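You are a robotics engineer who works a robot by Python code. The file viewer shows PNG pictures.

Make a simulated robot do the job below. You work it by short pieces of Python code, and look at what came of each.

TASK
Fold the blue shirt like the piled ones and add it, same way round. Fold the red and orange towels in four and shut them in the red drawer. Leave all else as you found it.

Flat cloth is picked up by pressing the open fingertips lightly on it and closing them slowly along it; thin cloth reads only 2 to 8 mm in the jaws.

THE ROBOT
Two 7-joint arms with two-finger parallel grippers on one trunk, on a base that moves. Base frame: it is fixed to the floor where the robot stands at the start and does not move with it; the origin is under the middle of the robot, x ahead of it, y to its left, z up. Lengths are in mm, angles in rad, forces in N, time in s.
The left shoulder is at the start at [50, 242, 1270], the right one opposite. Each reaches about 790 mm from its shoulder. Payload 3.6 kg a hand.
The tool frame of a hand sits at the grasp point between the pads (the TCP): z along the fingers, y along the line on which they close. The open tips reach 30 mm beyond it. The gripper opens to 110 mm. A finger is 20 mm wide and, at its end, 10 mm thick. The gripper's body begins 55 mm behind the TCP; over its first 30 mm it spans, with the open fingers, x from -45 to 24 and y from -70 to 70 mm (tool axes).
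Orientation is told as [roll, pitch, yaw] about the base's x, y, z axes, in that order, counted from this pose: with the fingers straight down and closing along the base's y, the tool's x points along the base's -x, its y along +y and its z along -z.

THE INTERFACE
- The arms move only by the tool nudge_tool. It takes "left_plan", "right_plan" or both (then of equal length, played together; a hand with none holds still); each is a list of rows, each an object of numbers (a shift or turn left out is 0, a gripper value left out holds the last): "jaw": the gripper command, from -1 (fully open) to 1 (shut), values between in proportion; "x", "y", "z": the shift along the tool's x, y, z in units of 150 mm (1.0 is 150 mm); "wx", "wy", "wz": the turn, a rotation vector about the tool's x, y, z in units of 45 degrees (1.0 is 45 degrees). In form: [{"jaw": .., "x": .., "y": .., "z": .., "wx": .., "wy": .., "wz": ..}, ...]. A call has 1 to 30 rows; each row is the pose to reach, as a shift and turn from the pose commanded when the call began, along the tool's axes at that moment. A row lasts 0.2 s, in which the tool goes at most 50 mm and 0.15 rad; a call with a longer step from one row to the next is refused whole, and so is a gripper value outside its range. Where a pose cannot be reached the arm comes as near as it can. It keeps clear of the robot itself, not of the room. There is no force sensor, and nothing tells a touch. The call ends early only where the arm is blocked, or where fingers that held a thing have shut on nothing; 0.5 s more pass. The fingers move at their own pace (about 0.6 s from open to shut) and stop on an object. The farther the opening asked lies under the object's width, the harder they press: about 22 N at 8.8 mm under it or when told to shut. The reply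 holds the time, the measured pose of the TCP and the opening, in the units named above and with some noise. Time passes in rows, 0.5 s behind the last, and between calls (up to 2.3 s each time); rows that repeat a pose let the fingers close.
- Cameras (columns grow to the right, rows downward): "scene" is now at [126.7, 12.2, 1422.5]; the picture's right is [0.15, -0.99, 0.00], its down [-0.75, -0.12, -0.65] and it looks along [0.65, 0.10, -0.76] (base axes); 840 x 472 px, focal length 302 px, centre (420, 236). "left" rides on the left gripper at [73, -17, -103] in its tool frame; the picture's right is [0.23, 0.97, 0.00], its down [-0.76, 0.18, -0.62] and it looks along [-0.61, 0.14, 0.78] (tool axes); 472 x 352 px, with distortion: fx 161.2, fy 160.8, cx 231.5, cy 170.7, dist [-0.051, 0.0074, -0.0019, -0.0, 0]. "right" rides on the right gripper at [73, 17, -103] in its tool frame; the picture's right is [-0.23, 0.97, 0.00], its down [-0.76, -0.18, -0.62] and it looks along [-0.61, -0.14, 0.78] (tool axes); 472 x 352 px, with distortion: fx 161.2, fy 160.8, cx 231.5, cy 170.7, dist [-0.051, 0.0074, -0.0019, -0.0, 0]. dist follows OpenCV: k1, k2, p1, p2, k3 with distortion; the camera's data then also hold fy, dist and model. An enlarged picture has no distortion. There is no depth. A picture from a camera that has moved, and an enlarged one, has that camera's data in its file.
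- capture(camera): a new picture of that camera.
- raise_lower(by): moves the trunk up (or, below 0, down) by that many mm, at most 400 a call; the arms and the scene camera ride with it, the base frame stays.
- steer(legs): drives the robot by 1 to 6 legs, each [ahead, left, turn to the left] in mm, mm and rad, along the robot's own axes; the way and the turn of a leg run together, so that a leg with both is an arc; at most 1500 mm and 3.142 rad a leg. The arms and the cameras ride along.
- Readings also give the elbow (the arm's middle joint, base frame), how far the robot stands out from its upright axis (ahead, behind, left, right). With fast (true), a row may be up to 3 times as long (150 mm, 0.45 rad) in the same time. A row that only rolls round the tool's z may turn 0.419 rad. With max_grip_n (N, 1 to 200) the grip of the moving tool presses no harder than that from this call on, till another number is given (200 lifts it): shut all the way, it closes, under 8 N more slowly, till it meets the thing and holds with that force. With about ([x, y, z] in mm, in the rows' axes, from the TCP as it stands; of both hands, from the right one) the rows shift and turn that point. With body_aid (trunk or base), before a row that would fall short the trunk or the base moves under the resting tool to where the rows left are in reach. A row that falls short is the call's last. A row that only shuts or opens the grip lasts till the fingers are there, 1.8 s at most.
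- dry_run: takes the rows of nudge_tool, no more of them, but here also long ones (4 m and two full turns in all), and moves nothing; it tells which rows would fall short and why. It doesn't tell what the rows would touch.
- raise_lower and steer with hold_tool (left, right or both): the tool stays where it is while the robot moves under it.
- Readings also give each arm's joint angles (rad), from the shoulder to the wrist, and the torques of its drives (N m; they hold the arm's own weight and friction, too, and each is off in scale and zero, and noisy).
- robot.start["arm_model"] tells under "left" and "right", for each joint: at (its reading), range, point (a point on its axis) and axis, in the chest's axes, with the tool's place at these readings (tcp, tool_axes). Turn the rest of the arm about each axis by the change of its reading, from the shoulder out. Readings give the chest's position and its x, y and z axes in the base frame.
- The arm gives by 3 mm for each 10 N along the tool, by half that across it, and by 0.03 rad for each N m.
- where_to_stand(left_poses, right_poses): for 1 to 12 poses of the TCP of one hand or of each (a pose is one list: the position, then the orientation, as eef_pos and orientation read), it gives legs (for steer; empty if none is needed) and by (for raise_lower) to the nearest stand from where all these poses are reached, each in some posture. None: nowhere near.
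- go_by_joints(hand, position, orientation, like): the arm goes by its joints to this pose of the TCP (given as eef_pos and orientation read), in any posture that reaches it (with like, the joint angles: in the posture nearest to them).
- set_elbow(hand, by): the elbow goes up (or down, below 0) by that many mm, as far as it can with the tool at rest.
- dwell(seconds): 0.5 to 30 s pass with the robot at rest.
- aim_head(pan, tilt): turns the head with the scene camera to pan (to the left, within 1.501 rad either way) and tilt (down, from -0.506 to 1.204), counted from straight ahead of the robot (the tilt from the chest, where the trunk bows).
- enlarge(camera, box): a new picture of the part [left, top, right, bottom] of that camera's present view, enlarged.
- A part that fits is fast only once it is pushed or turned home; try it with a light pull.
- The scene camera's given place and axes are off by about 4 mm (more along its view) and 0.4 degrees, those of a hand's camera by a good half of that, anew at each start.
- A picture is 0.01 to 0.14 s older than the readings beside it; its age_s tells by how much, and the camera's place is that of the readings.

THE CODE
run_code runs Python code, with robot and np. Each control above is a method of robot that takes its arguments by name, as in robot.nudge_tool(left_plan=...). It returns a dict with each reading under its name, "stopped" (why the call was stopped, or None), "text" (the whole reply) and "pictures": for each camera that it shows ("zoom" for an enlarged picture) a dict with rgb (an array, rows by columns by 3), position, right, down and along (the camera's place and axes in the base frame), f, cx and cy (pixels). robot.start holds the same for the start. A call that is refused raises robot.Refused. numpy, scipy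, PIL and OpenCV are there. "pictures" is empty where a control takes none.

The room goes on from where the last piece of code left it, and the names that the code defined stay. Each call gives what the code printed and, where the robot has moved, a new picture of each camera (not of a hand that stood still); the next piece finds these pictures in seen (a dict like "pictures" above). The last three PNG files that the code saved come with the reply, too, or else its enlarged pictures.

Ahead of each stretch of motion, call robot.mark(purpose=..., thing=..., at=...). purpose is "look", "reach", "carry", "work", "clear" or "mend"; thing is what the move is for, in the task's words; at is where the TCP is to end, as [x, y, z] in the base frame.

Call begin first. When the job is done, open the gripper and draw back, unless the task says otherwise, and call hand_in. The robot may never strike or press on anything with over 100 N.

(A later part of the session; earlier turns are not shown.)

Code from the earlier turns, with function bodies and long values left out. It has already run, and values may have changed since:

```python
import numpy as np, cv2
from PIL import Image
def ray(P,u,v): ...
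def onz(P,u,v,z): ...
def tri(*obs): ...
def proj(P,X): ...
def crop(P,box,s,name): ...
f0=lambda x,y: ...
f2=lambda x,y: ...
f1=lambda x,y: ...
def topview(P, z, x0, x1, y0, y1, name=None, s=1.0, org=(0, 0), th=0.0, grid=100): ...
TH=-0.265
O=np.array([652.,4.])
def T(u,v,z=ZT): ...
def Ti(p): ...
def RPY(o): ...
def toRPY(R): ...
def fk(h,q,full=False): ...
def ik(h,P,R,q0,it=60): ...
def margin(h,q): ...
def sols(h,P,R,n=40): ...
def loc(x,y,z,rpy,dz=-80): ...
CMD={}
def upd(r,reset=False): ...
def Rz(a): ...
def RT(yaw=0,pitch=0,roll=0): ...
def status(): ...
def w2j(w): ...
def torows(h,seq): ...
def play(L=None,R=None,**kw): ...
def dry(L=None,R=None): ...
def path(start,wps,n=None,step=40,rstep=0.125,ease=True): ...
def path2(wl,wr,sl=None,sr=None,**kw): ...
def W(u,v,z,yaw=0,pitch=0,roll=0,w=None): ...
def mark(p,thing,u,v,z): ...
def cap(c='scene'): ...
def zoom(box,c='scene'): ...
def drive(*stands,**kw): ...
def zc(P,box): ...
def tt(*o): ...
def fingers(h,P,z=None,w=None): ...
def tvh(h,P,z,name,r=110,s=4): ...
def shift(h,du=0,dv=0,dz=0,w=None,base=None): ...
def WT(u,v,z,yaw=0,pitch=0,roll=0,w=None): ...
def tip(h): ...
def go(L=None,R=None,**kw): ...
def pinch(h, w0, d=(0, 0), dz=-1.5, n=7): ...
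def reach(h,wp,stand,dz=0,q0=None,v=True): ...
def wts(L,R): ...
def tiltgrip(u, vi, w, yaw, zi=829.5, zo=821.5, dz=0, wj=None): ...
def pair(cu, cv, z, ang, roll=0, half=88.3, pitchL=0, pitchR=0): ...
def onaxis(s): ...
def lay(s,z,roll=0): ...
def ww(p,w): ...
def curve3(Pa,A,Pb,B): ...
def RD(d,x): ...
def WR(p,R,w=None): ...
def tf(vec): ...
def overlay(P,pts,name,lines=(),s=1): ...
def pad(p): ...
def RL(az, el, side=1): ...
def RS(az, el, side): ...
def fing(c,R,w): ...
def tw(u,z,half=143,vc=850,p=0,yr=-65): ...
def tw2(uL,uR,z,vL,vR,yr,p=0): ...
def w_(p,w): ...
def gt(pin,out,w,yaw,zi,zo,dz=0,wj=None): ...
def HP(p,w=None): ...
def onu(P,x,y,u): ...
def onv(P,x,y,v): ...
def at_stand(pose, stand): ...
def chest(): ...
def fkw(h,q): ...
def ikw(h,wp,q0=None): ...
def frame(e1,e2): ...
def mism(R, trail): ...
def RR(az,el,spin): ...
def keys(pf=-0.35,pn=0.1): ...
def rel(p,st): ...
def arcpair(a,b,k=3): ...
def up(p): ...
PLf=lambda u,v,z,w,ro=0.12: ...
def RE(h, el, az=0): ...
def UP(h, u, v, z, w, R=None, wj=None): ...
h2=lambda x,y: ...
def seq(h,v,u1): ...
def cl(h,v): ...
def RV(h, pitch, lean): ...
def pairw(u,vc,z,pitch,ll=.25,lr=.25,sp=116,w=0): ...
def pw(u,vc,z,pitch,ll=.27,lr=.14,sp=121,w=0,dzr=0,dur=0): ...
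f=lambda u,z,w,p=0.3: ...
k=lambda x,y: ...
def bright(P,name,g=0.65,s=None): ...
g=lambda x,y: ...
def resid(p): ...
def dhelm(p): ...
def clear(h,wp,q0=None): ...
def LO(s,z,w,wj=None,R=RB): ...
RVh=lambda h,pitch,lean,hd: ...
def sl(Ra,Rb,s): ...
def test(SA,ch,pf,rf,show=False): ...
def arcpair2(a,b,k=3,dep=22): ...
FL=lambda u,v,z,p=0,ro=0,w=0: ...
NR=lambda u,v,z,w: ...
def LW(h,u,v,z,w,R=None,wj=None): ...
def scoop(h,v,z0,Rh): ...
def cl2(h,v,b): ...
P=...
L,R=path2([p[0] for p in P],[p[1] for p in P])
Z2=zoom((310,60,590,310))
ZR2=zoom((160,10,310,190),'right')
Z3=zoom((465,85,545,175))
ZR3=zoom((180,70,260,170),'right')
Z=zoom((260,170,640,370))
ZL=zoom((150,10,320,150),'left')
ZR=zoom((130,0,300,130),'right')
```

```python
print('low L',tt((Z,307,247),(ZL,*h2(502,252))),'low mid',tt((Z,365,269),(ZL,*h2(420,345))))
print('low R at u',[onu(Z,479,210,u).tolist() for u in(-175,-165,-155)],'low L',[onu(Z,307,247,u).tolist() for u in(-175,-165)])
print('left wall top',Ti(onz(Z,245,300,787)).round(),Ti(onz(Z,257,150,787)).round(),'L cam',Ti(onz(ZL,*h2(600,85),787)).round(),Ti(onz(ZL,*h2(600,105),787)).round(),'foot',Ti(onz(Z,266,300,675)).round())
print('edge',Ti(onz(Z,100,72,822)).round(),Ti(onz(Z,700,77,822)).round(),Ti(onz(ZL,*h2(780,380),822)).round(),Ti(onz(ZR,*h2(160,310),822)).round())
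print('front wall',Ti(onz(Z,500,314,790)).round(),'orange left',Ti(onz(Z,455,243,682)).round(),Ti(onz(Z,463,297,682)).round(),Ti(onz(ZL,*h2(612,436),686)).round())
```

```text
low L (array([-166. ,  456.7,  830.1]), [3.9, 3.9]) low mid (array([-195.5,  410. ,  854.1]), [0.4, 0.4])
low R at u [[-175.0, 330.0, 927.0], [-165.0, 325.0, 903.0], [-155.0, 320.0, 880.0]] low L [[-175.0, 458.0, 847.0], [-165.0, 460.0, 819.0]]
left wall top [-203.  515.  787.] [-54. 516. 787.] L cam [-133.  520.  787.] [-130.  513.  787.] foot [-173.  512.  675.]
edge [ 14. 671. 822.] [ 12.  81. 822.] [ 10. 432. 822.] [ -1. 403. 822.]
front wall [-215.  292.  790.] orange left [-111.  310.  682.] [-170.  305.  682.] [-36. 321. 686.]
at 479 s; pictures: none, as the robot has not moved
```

```python
def pr(u,vc,z,pitch,ll=.12,lr=.43,w=0,dzr=-7,dur=0,sp=95): return pw(u,vc,z,pitch,ll,lr,sp,w,dzr,dur)
P=[pr(-100,432,1160,0,.18,.37,dzr=-4),pr(-12,436,1100,0),pr(-2,436,1040,0),pr(-20,436,1014,-0.05),pr(-55,436,988,-0.1),pr(-110,435,935,-0.1),pr(-198,434,850,0)]
L,R=path2([p[0] for p in P],[p[1] for p in P],step=30);print(len(L))
mark('work','red towel',-198,485,880)
go(L,R)
Z=zoom((320,170,600,340));bright(Z,'a.png',g=.7)
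ZL=zoom((170,20,400,200),'left');bright(ZL,'b.png',g=.7,s=2)
ZR=zoom((70,10,300,190),'right');bright(ZR,'c.png',g=.7,s=2)
```

```text
19
t 484.7 robot uv [-490.  418.] hd 0.007 chest z 1236.1 stopped None
  left uvz [-198.3  483.7  879.8] err [-0.3 -1.3  0. ] w 2.9 q [ 0.92  0.53 -1.44  2.21  1.52 -1.96  0.64] tq [8.69, 1.88, 4.62, 3.9]
  right uvz [-198.3  373.2  870.1] err [-0.3 -0.8 -0.2] w 3.7 q [ 1.28  0.63 -1.9   2.22  1.16 -1.08  0.48] tq [13.16, 0.87, 3.44, 2.39]
at 485 s; pictures: scene, right, left, a.png, b.png, c.png
```

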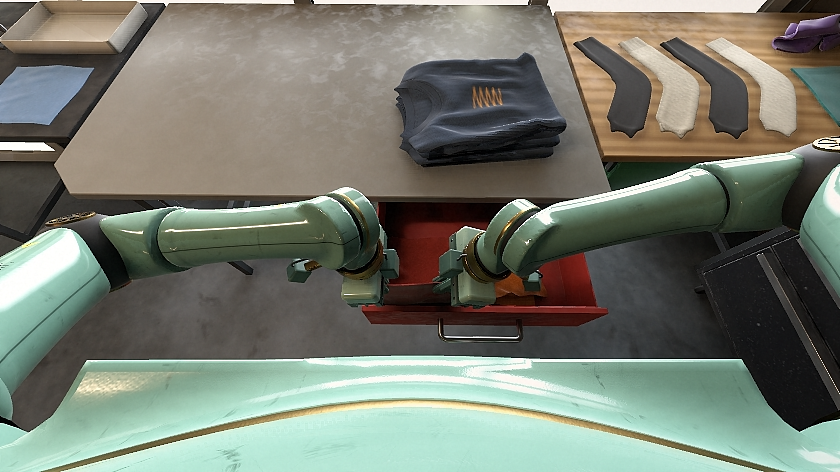

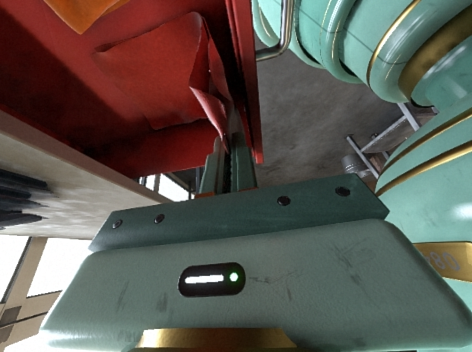

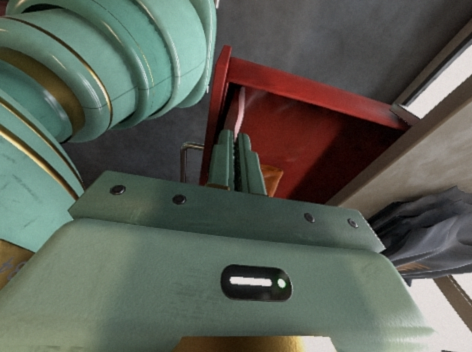

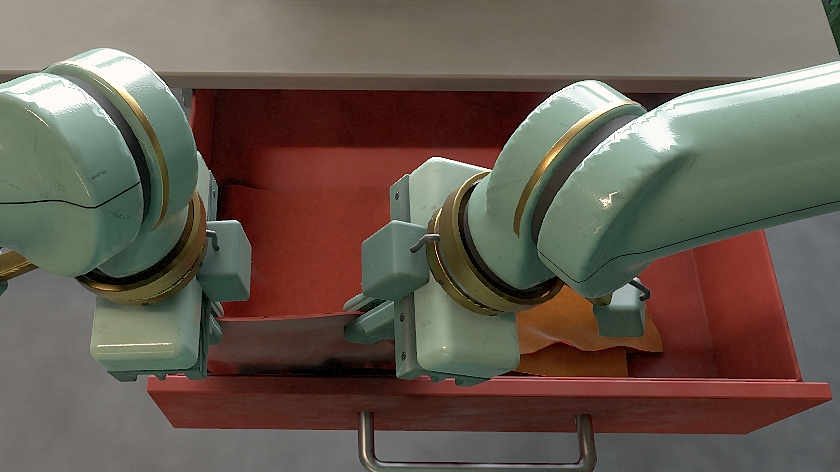

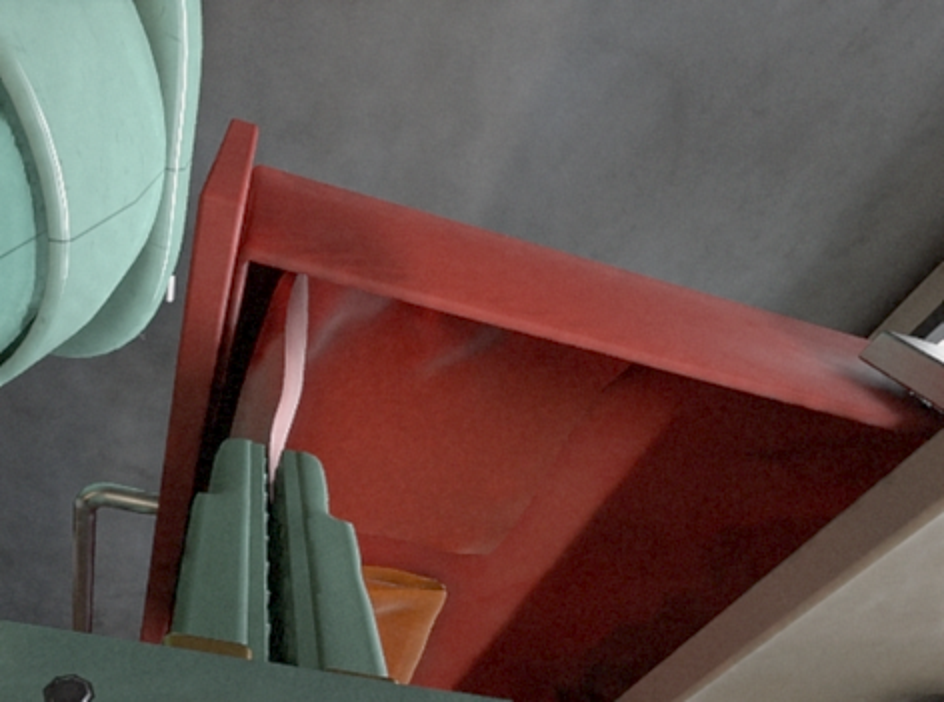

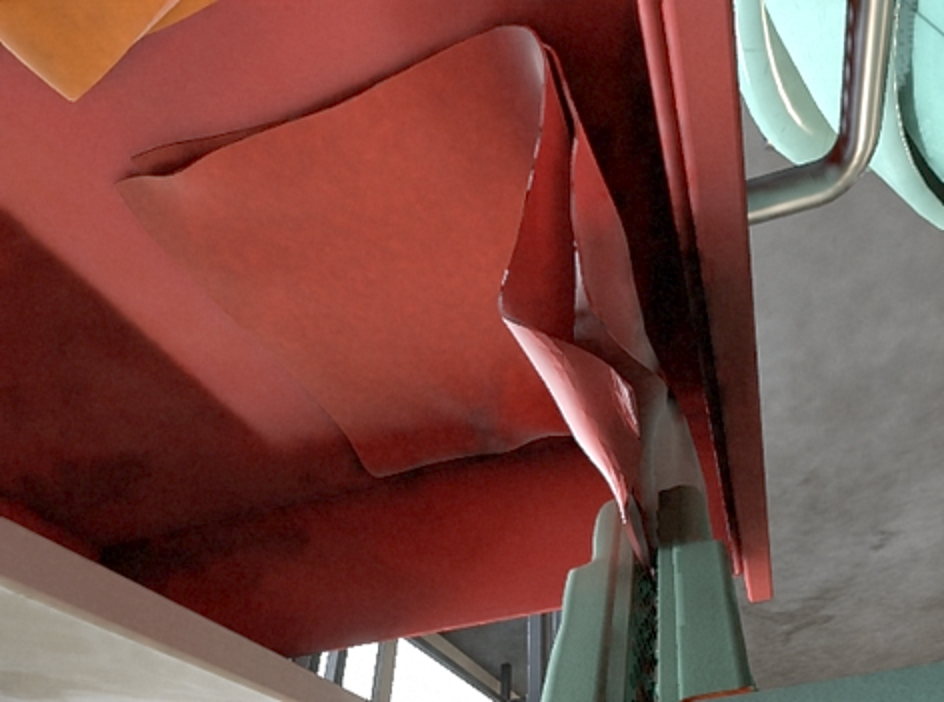

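```python
print('back right',tt((ZR,*h2(117,181)),(ZL,*h2(490,553))),Ti(onz(ZR,*h2(117,181),678)).round(),Ti(onz(ZR,*h2(132,158),676)).round(),Ti(onz(ZL,*h2(490,553),678)).round())
print('back left',tt((ZR,*h2(375,477)),(Z,221,184)),Ti(onz(ZR,*h2(375,477),682)).round(),'back edge scene',Ti(onz(Z,300,190,678)).round(),Ti(onz(Z,380,187,678)).round())
print('right side',[Ti(onz(ZR,*h2(*p),678)).round().tolist() for p in((300,118),(440,55),(505,28))],'left side',[Ti(onz(ZR,*h2(*p),682)).round().tolist() for p in((480,455),(560,436))])
```

```text
back right (array([-12.4, 342.9, 670.3]), [4.0, 4.0]) [-23. 340. 678.] [-33. 336. 676.] [-13. 347. 678.]
back left (array([-10.7, 502.3, 675.5]), [1.3, 1.3]) [-17. 496. 682.] back edge scene [-16. 429. 678.] [-13. 355. 678.]
right side [[-98.0, 340.0, 678.0], [-152.0, 336.0, 678.0], [-174.0, 335.0, 678.0]] left side [[-83.0, 498.0, 682.0], [-132.0, 498.0, 682.0]]
at 485 s; pictures: none, as the robot has not moved
```

```python
P=[pr(-190,434,826,0,.08,.43,dzr=-5),pr(-140,434,795,-0.15,.03,.43,dzr=-3),pr(-84,434,752,-0.33,-.02,.43,dzr=-2),pr(-43,434,708,-0.45,-.03,.43,dzr=0,dur=-2),pr(-34,434,690,-0.46,-.03,.43,dzr=1,dur=-3)]
L,R=path2([p[0] for p in P],[p[1] for p in P],step=30);print(len(L))
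mark('work','red towel',-47,481,717)
go(L,R)
Z=zoom((350,190,550,330));bright(Z,'a.png',g=.7)
ZL=zoom((110,40,360,220),'left');bright(ZL,'b.png',g=.6,s=2)
ZR=zoom((130,20,380,200),'right');bright(ZR,'c.png',g=.6,s=2)
```

```text
10
t 487.7 robot uv [-490.  418.] hd 0.007 chest z 1235.0 stopped None
  left uvz [-47.  479.4 718.1] err [ 0.3 -1.2  1.2] w 2.9 q [ 0.82  0.3  -1.57  1.44  0.67 -1.39  0.27] tq [9.77, 0.58, 3.89, 2.76]
  right uvz [-48.3 374.6 716.3] err [0.8 0.6 0.9] w 3.7 q [ 0.98  0.44 -1.84  1.47  0.47 -0.64  0.26] tq [13.16, 2.89, 3.3, 1.14]
at 488 s; pictures: scene, right, left, a.png, b.png, c.png
```

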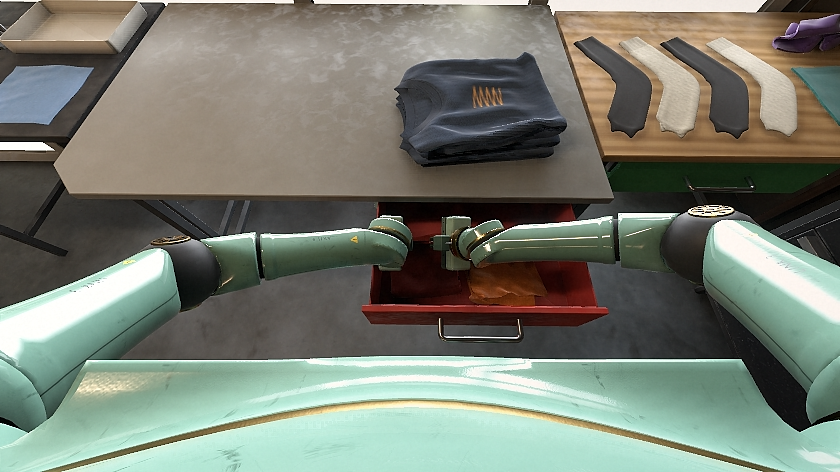

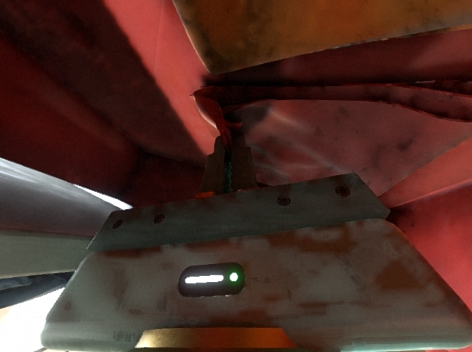

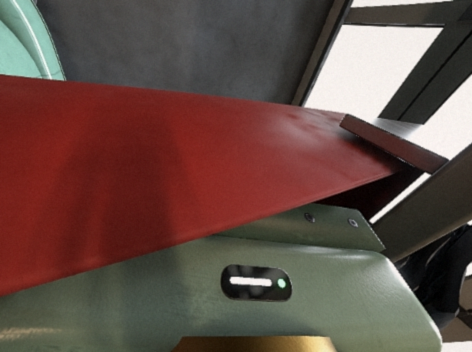

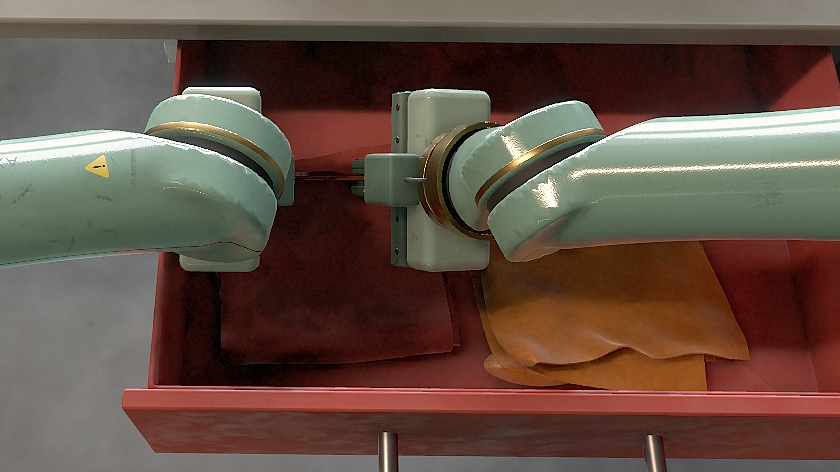

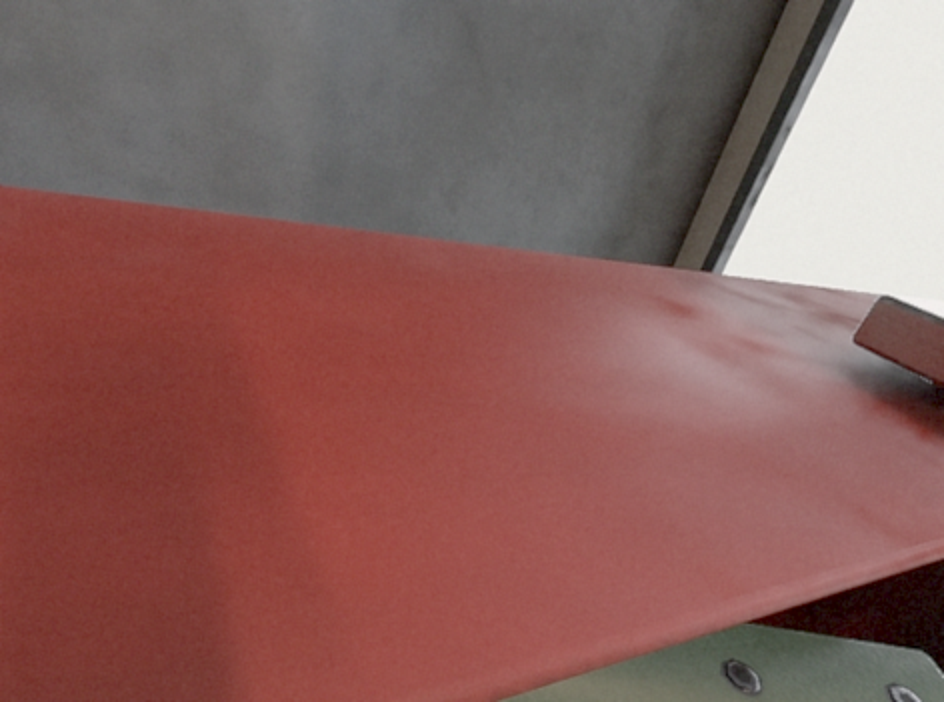

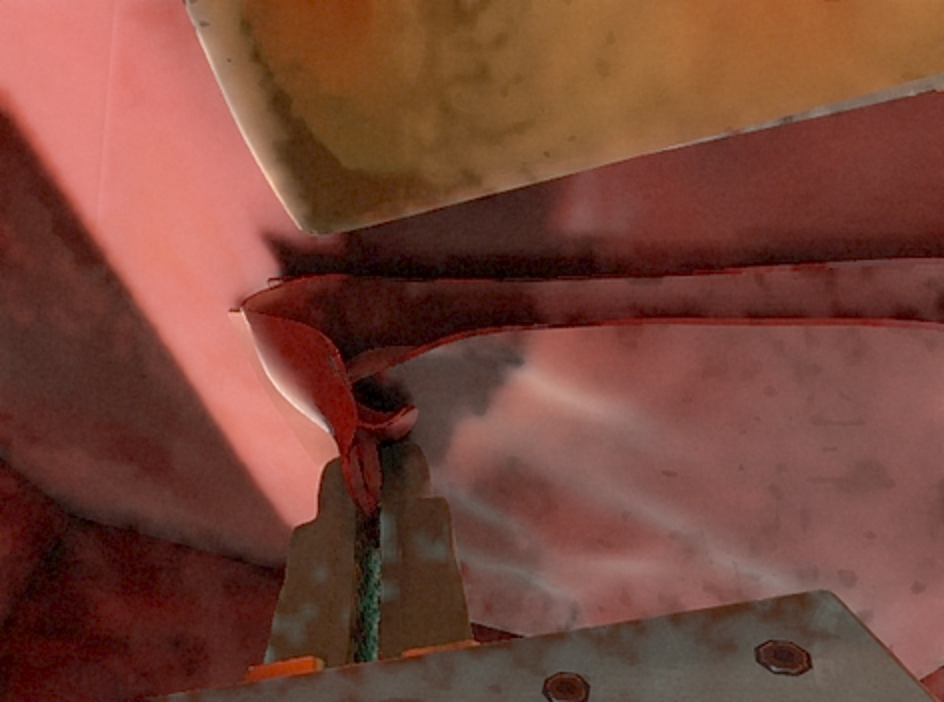

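```python
f=lambda u,z,p,w,ll=-.03:pr(u,434,z,p,ll,.43,w=w,dzr=1,dur=-3)
P=[f(-34,692,-0.46,18),f(-33,694,-0.48,20),f(-27,698,-0.52,20),f(-20,708,-0.56,20),f(-22,724,-0.56,20)]
L,R=[p[0] for p in P],[p[1] for p in P]
ml,mr=f(-60,790,-0.45,24)
el_=WR((-130,560,900),RV('left',-0.1,.1),30);er_=WR((-95,335,815),RV('right',-0.3,.15),24)
l2,r2=path2([ml,el_],[mr,er_],sl=L[-1][:2],sr=R[-1][:2])
mark('clear','red towel',-133,563,930)
go(L+l2,R+r2)
Z=zoom((370,205,500,315));bright(Z,'a.png',g=.6,s=1.5)
ZL=zoom((170,60,340,190),'left');bright(ZL,'b.png',g=.6,s=2)
ZR=zoom((120,40,340,200),'right');bright(ZR,'c.png',g=.6,s=2)
```

```text
t 490.8 robot uv [-490.  418.] hd 0.007 chest z 1235.5 stopped None
  left uvz [-133.2  562.6  930.2] err [-0.2 -0.4  0.5] w 30.1 q [ 0.98  0.76 -1.23  2.26  1.65 -1.99  0.44] tq [10.17, 2.24, 4.65, 2.99]
  right uvz [-103.5  329.6  843.6] err [ 0.2 -0.9  0.3] w 24.0 q [ 1.23  0.6  -1.82  2.05  1.07 -1.41  0.49] tq [14.62, 0.45, 4.26, 2.47]
at 491 s; pictures: scene, right, left, a.png, b.png, c.png
```

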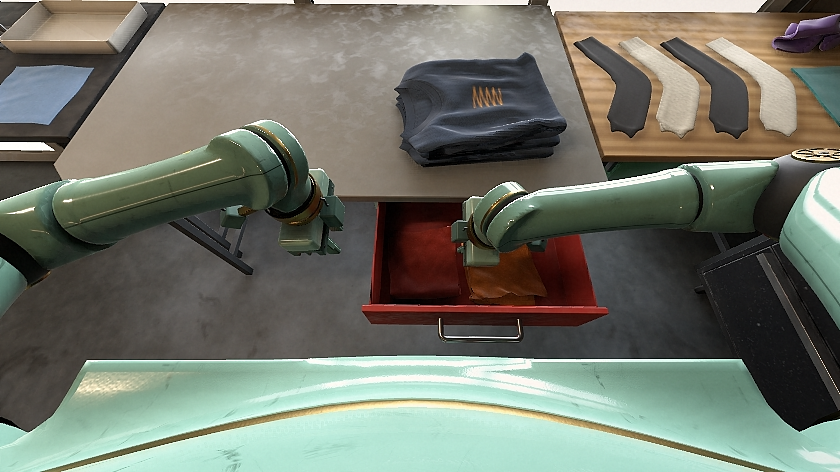

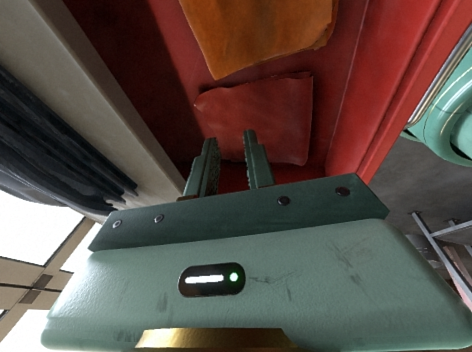

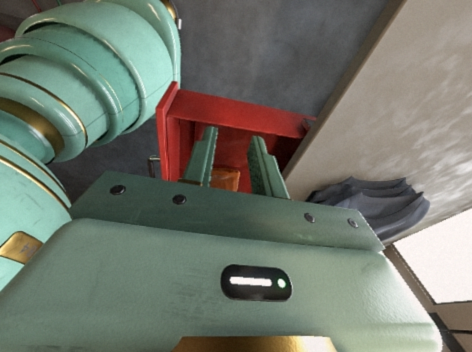

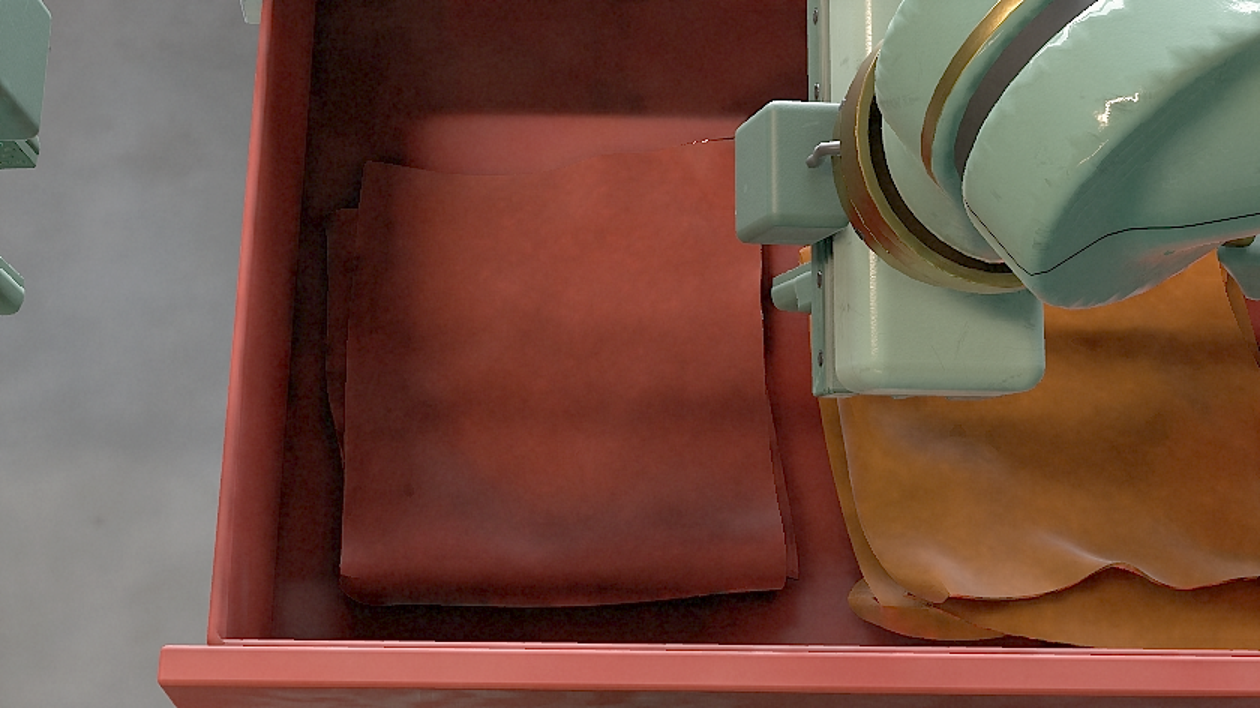

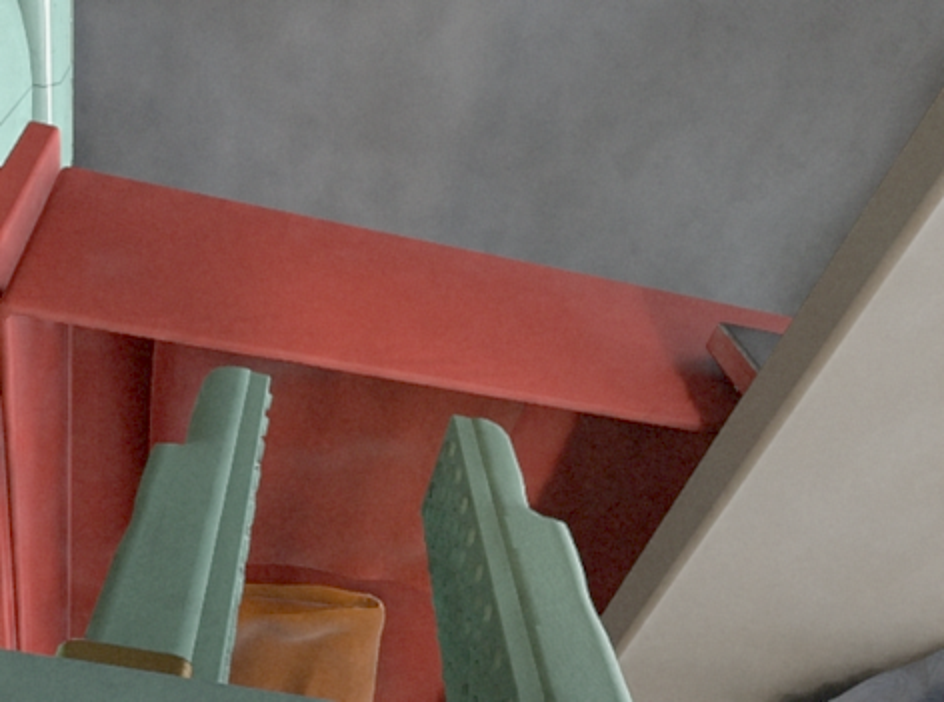

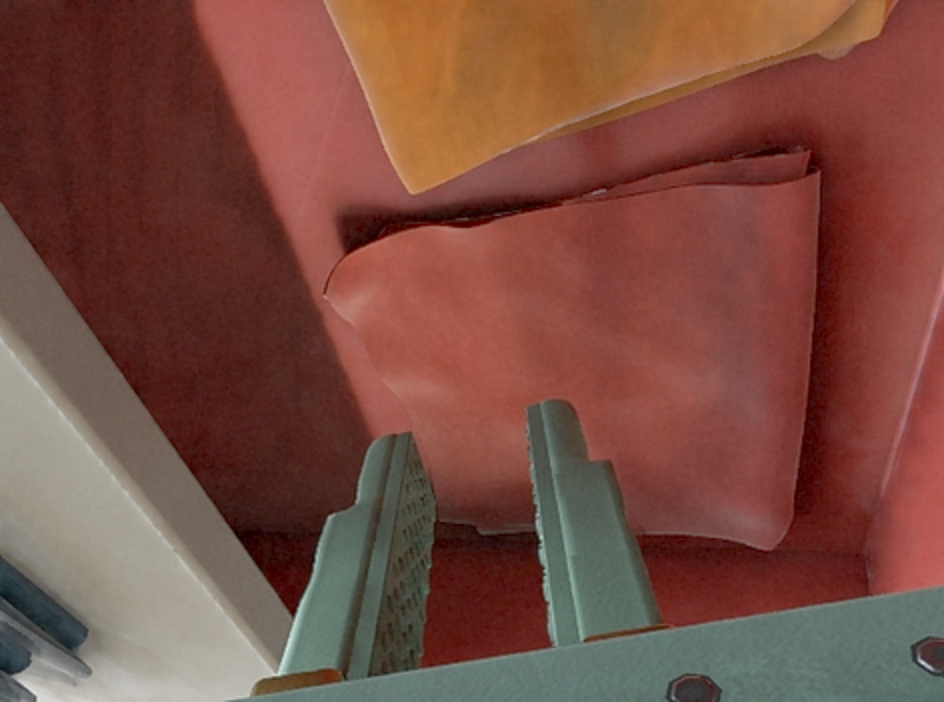

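```python
ZR2=zoom((182,78,232,122),'right');bright(ZR2,'a.png',g=.55,s=2)
im=np.array(topview(ZR,682,-220,40,300,530,None,s=3,org=O,th=TH,grid=20));Image.fromarray((255*(im/255.)**.6).astype(np.uint8)).save('b.png')
im=np.array(topview(Z,682,-220,40,300,530,None,s=3,org=O,th=TH,grid=20));Image.fromarray((255*(im/255.)**.6).astype(np.uint8)).save('c.png')
```

```text
at 491 s; pictures: a.png, b.png, c.png
```

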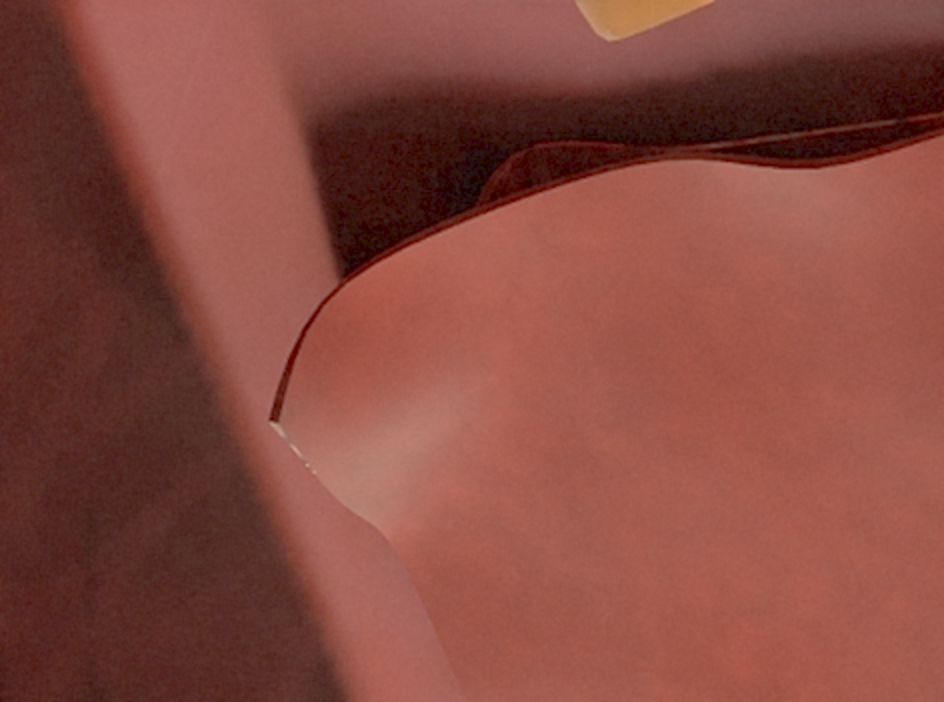

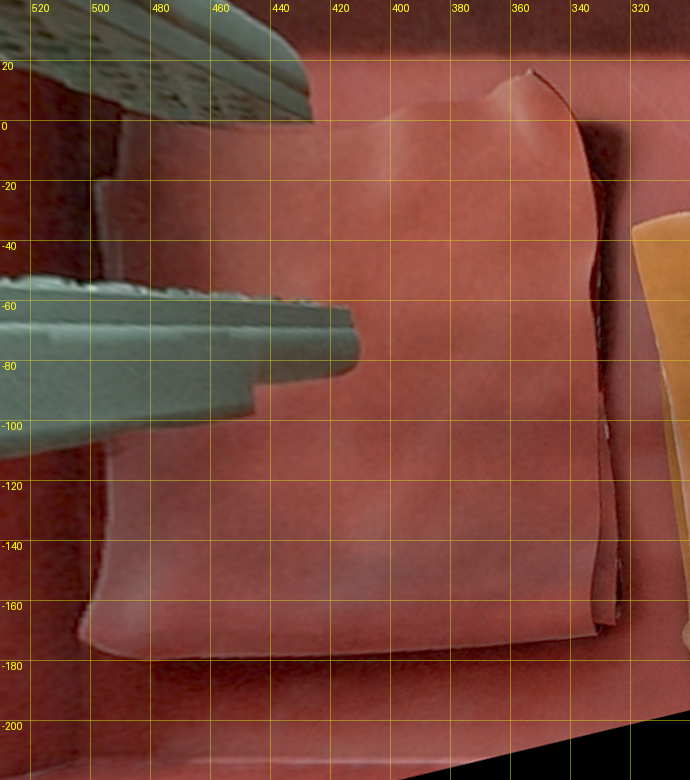

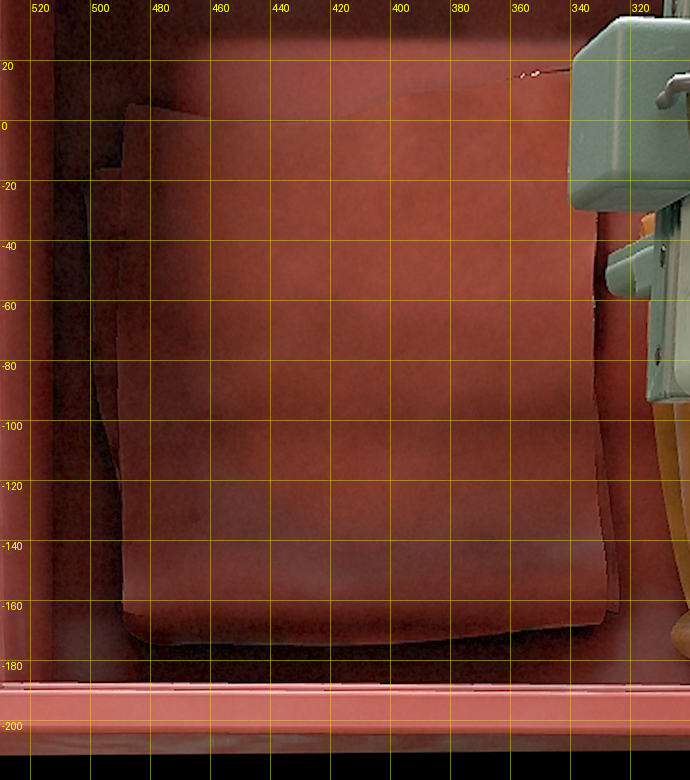

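```python
Zd2=zoom((355,285,620,350));bright(Zd2,'a.png',g=.7,s=1.5)
print('panel top: inner',Ti(onz(Z,*g(700,652),797)).round(),'outer',Ti(onz(Z,*g(700,688),797)).round())
PR=seen['right'];print('R cam',[Ti(onz(PR,*p,797)).round().tolist() for p in((398,130),(418,110))])
def PU(u,z,p,w=0,v=295):
    # pose by the leading outer edge of the shut fingertips
    R=RV('right',-p,0);n=R[:,1]*np.sign(tf(R[:,1])[0]);return (T(u,v,z)-n*10-30*R[:,2],R,w)
appr=[PU(-130,845,0.15,v=318),PU(-235,840,0,v=298),PU(-246,815,0),PU(-244,778,0.03)]
push=[PU(-200,778,0.1),PU(-100,778,0.3),PU(8,778,0.45)]
R1=path(CMD['right'],appr,step=35);R2=path(R1[-1][:2],push,step=20)
r=dry(None,R1+R2);print(len(R1),len(R2))
```

```text
panel top: inner [-219.  370.  797.] outer [-230.  370.  797.]
R cam [[-226.0, 336.0, 797.0], [-231.0, 319.0, 797.0]]
dry: every row is in reach
8 14
at 491 s; pictures: scene, a.png
```

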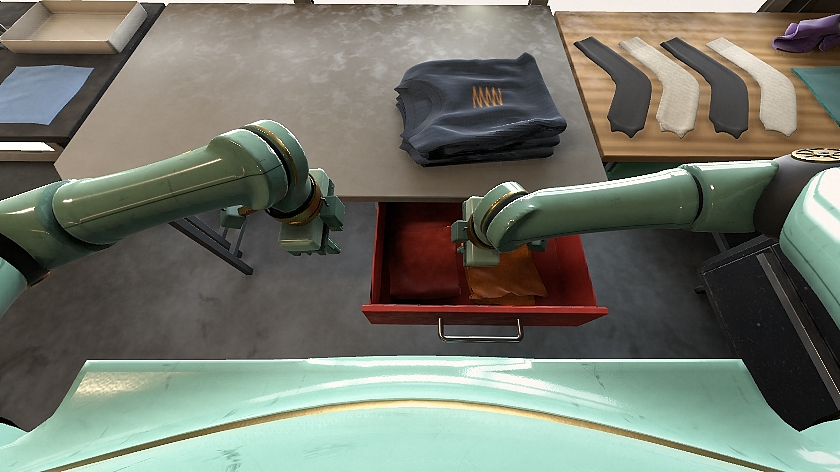

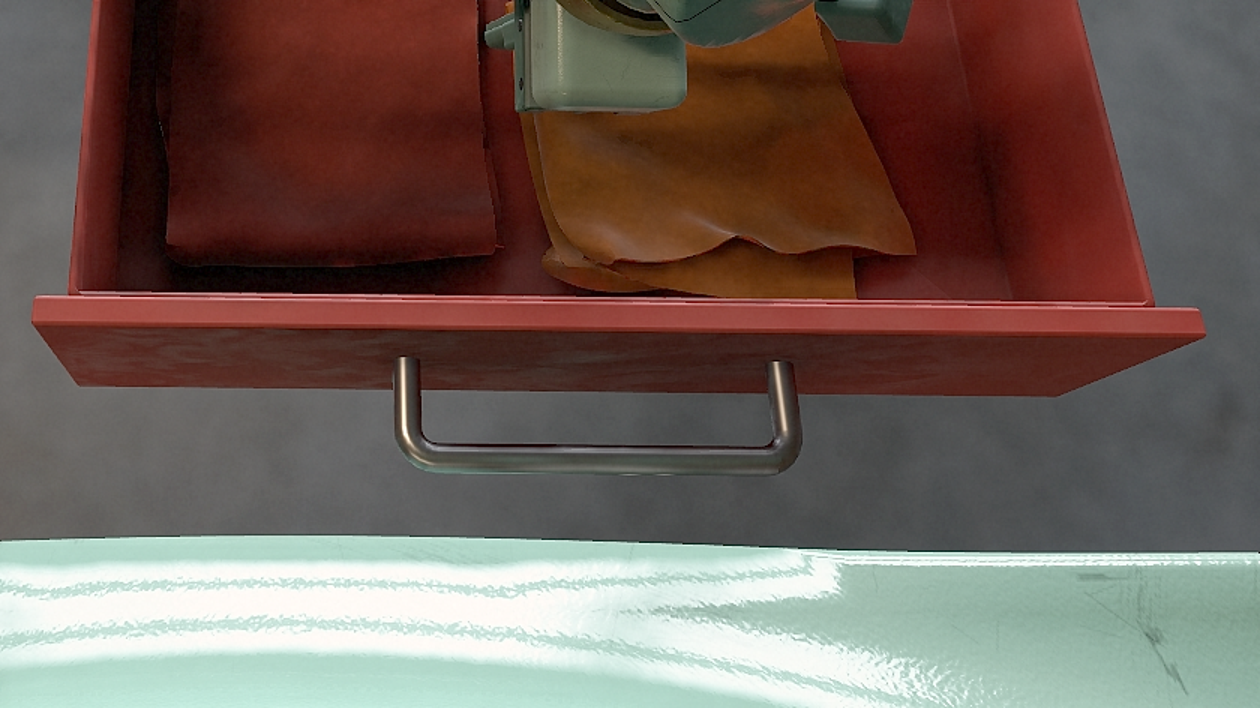

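```python
print('bar now',Ti(onz(Zd2,*g(600,458),740)).round(),'post foot',Ti(onz(Zd2,*g(407,358),745)).round())
appr=[PU(-130,845,0.15,v=318),PU(-235,840,0,v=298),PU(-244,815,0),PU(-241,778,0.03)]
push=[PU(-200,778,0.1),PU(-100,778,0.3),PU(8,778,0.45)]
R1=path(CMD['right'],appr,step=35);R2=path(R1[-1][:2],push,step=20)
mark('reach','red drawer',*Ti(R1[-1][0]));go(None,R1)
mark('work','red drawer',*Ti(R2[-1][0]));go(None,R2)
Z=zoom((350,170,630,290));bright(Z,'a.png',g=.6,s=1.5)
ZR=zoom((130,30,340,200),'right');bright(ZR,'b.png',g=.6,s=2)
ZL=zoom((230,60,420,200),'left');bright(ZL,'c.png',g=.6,s=2)
```

```text
bar now [-271.  297.  740.] post foot [-231.  377.  745.]
t 492.8 robot uv [-490.  418.] hd 0.007 chest z 1235.5 stopped None
  left uvz [-133.   562.3  929.9] err [-0.  -0.7  0.2] w 30.1 q [ 0.98  0.76 -1.23  2.26  1.66 -1.99  0.44] tq [9.33, 2.34, 5.32, 3.02]
  right uvz [-252.2  294.4  807.3] err [-0.3 -0.6 -0.4] w 0.0 q [ 1.12  0.6  -2.    2.25  1.19 -1.63  0.78] tq [10.31, 1.73, 2.48, 3.76]
t 495.9 robot uv [-490.  418.] hd 0.007 chest z 1235.6 stopped None
  left uvz [-134.1  562.1  930.4] err [-1.1 -0.9  0.7] w 30.1 q [ 0.98  0.76 -1.23  2.26  1.66 -1.99  0.44] tq [9.73, 3.17, 5.04, 3.36]
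  right uvz [-19.7 294.7 801.1] err [-5.6 -0.3  0.4] w 0.0 q [ 1.24  0.52 -1.88  1.73  0.96 -1.31  0.4 ] tq [22.6, 1.36, 6.09, -1.62]
at 496 s; pictures: scene, right, a.png, b.png, c.png
```

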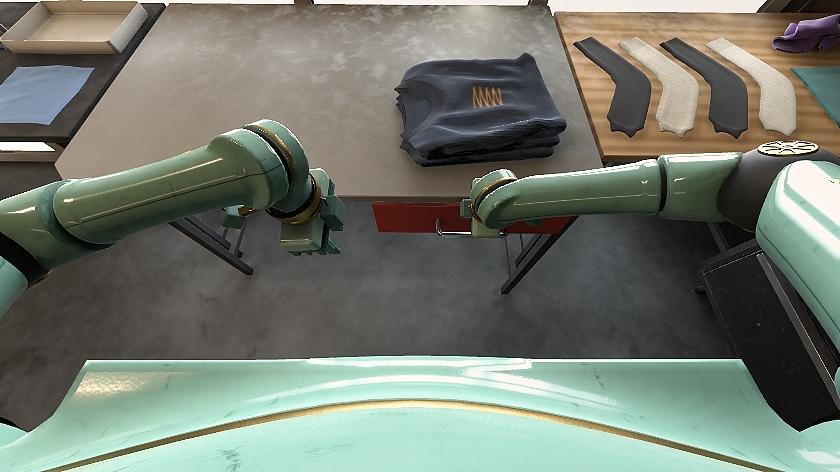

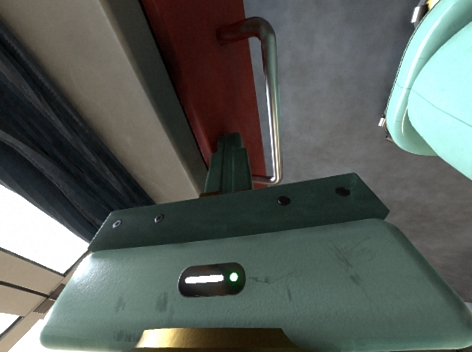

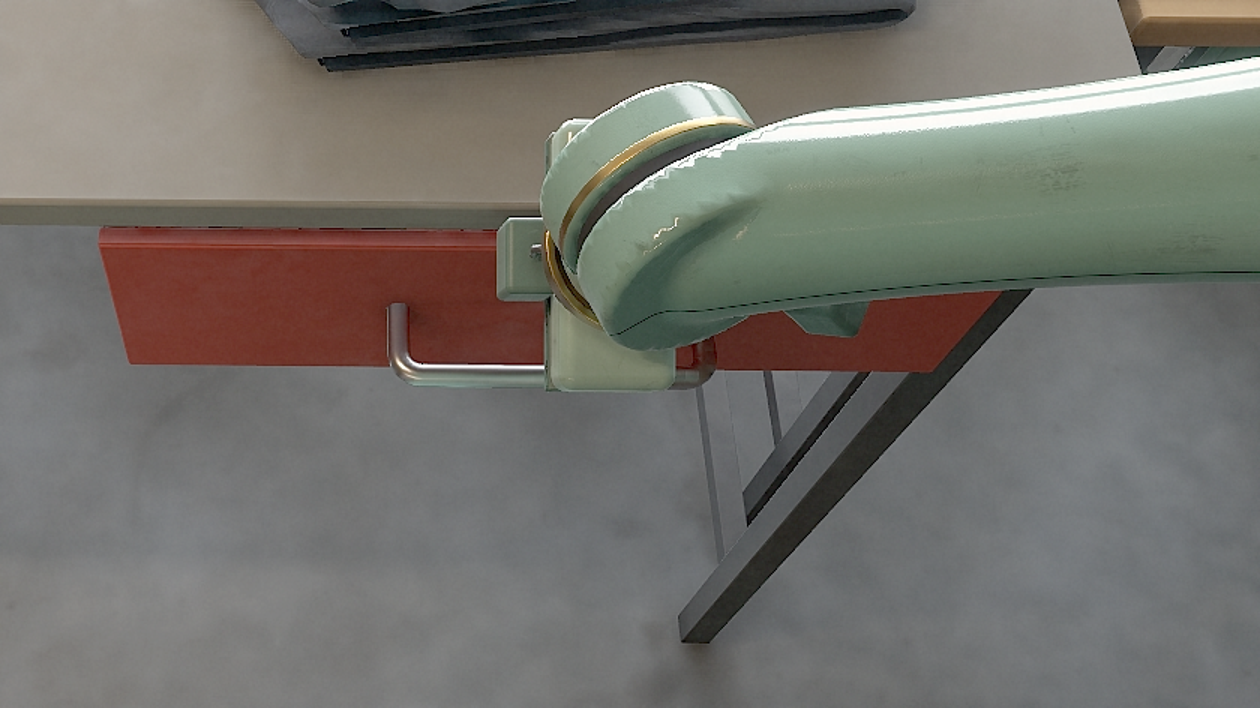

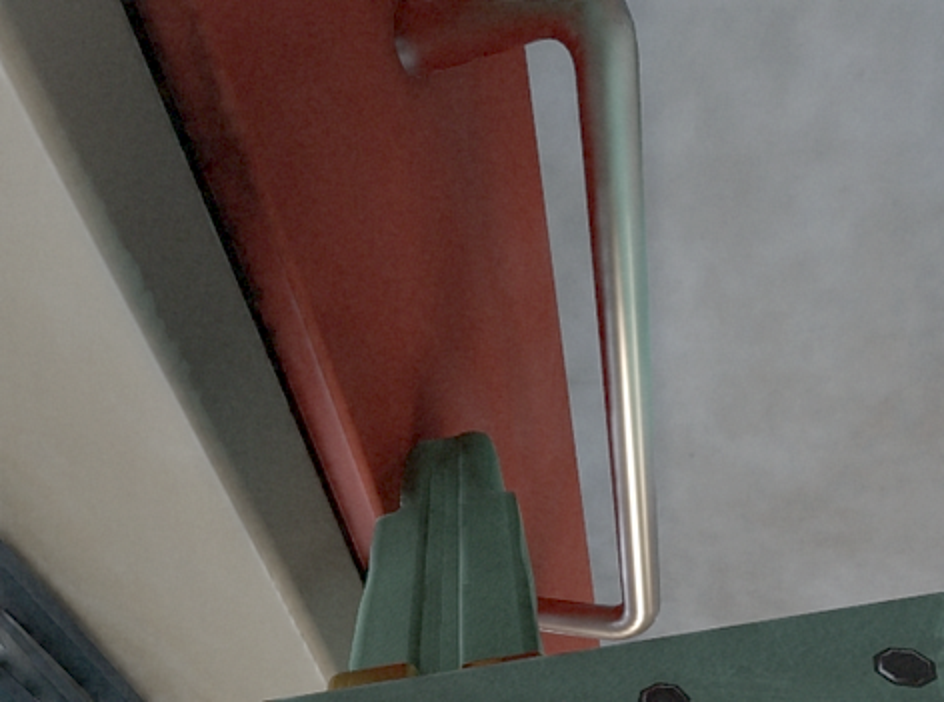

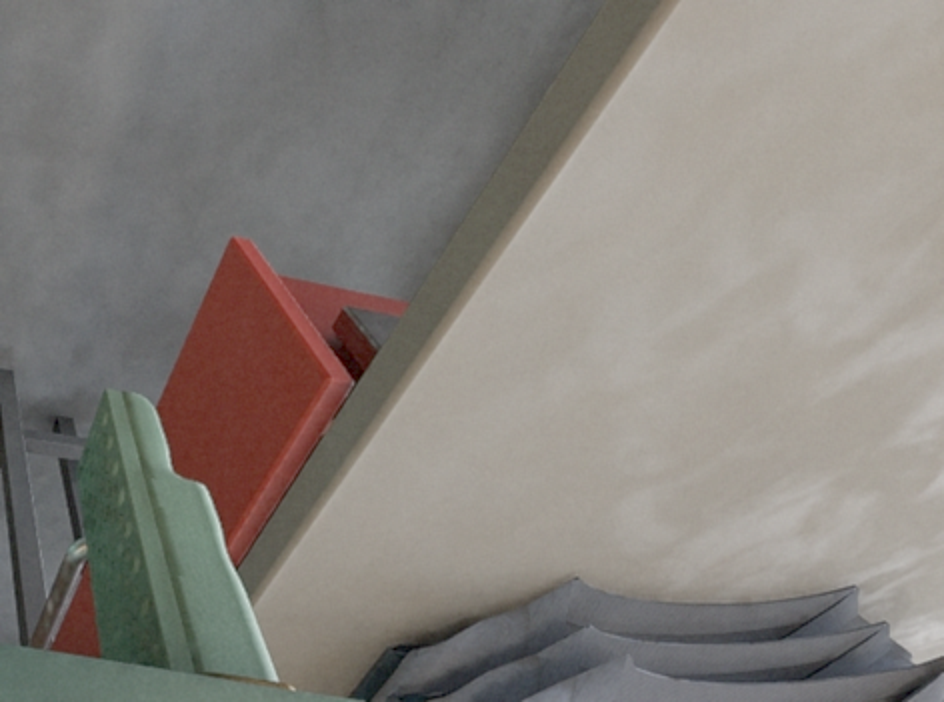

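```python
b=Ti(onz(Z,*g(450,374),740));print('bar',b.round(1))
rest=-22-b[0];print(rest)
R=[PU(8+s*(rest+2),778,0.45+0.17*min(1,s*1.5)) for s in(.2,.45,.7,.9,1.0)]
mark('work','red drawer',*Ti(R[-1][0]));go(None,R)
Z=zoom((350,170,630,290));bright(Z,'a.png',g=.6,s=1.5)
ZR=zoom((130,30,340,200),'right');bright(ZR,'b.png',g=.6,s=2)
ZL=zoom((230,60,420,200),'left');bright(ZL,'c.png',g=.6,s=2)
```

```text
bar [-36.8 350.  740. ]
14.845954033769651
t 496.9 robot uv [-490.  418.] hd 0.007 chest z 1235.6 stopped None
  left uvz [-134.1  562.1  930.4] err [-1.1 -0.9  0.7] w 30.1 q [ 0.98  0.76 -1.23  2.26  1.66 -1.99  0.44] tq [9.55, 2.29, 5.04, 3.01]
  right uvz [ -7.7 294.8 797.5] err [-6.9 -0.2  0.9] w 0.0 q [ 1.18  0.52 -1.88  1.73  0.7  -1.33  0.52] tq [22.92, 0.98, 6.19, -2.24]
at 497 s; pictures: scene, right, a.png, b.png, c.png
```

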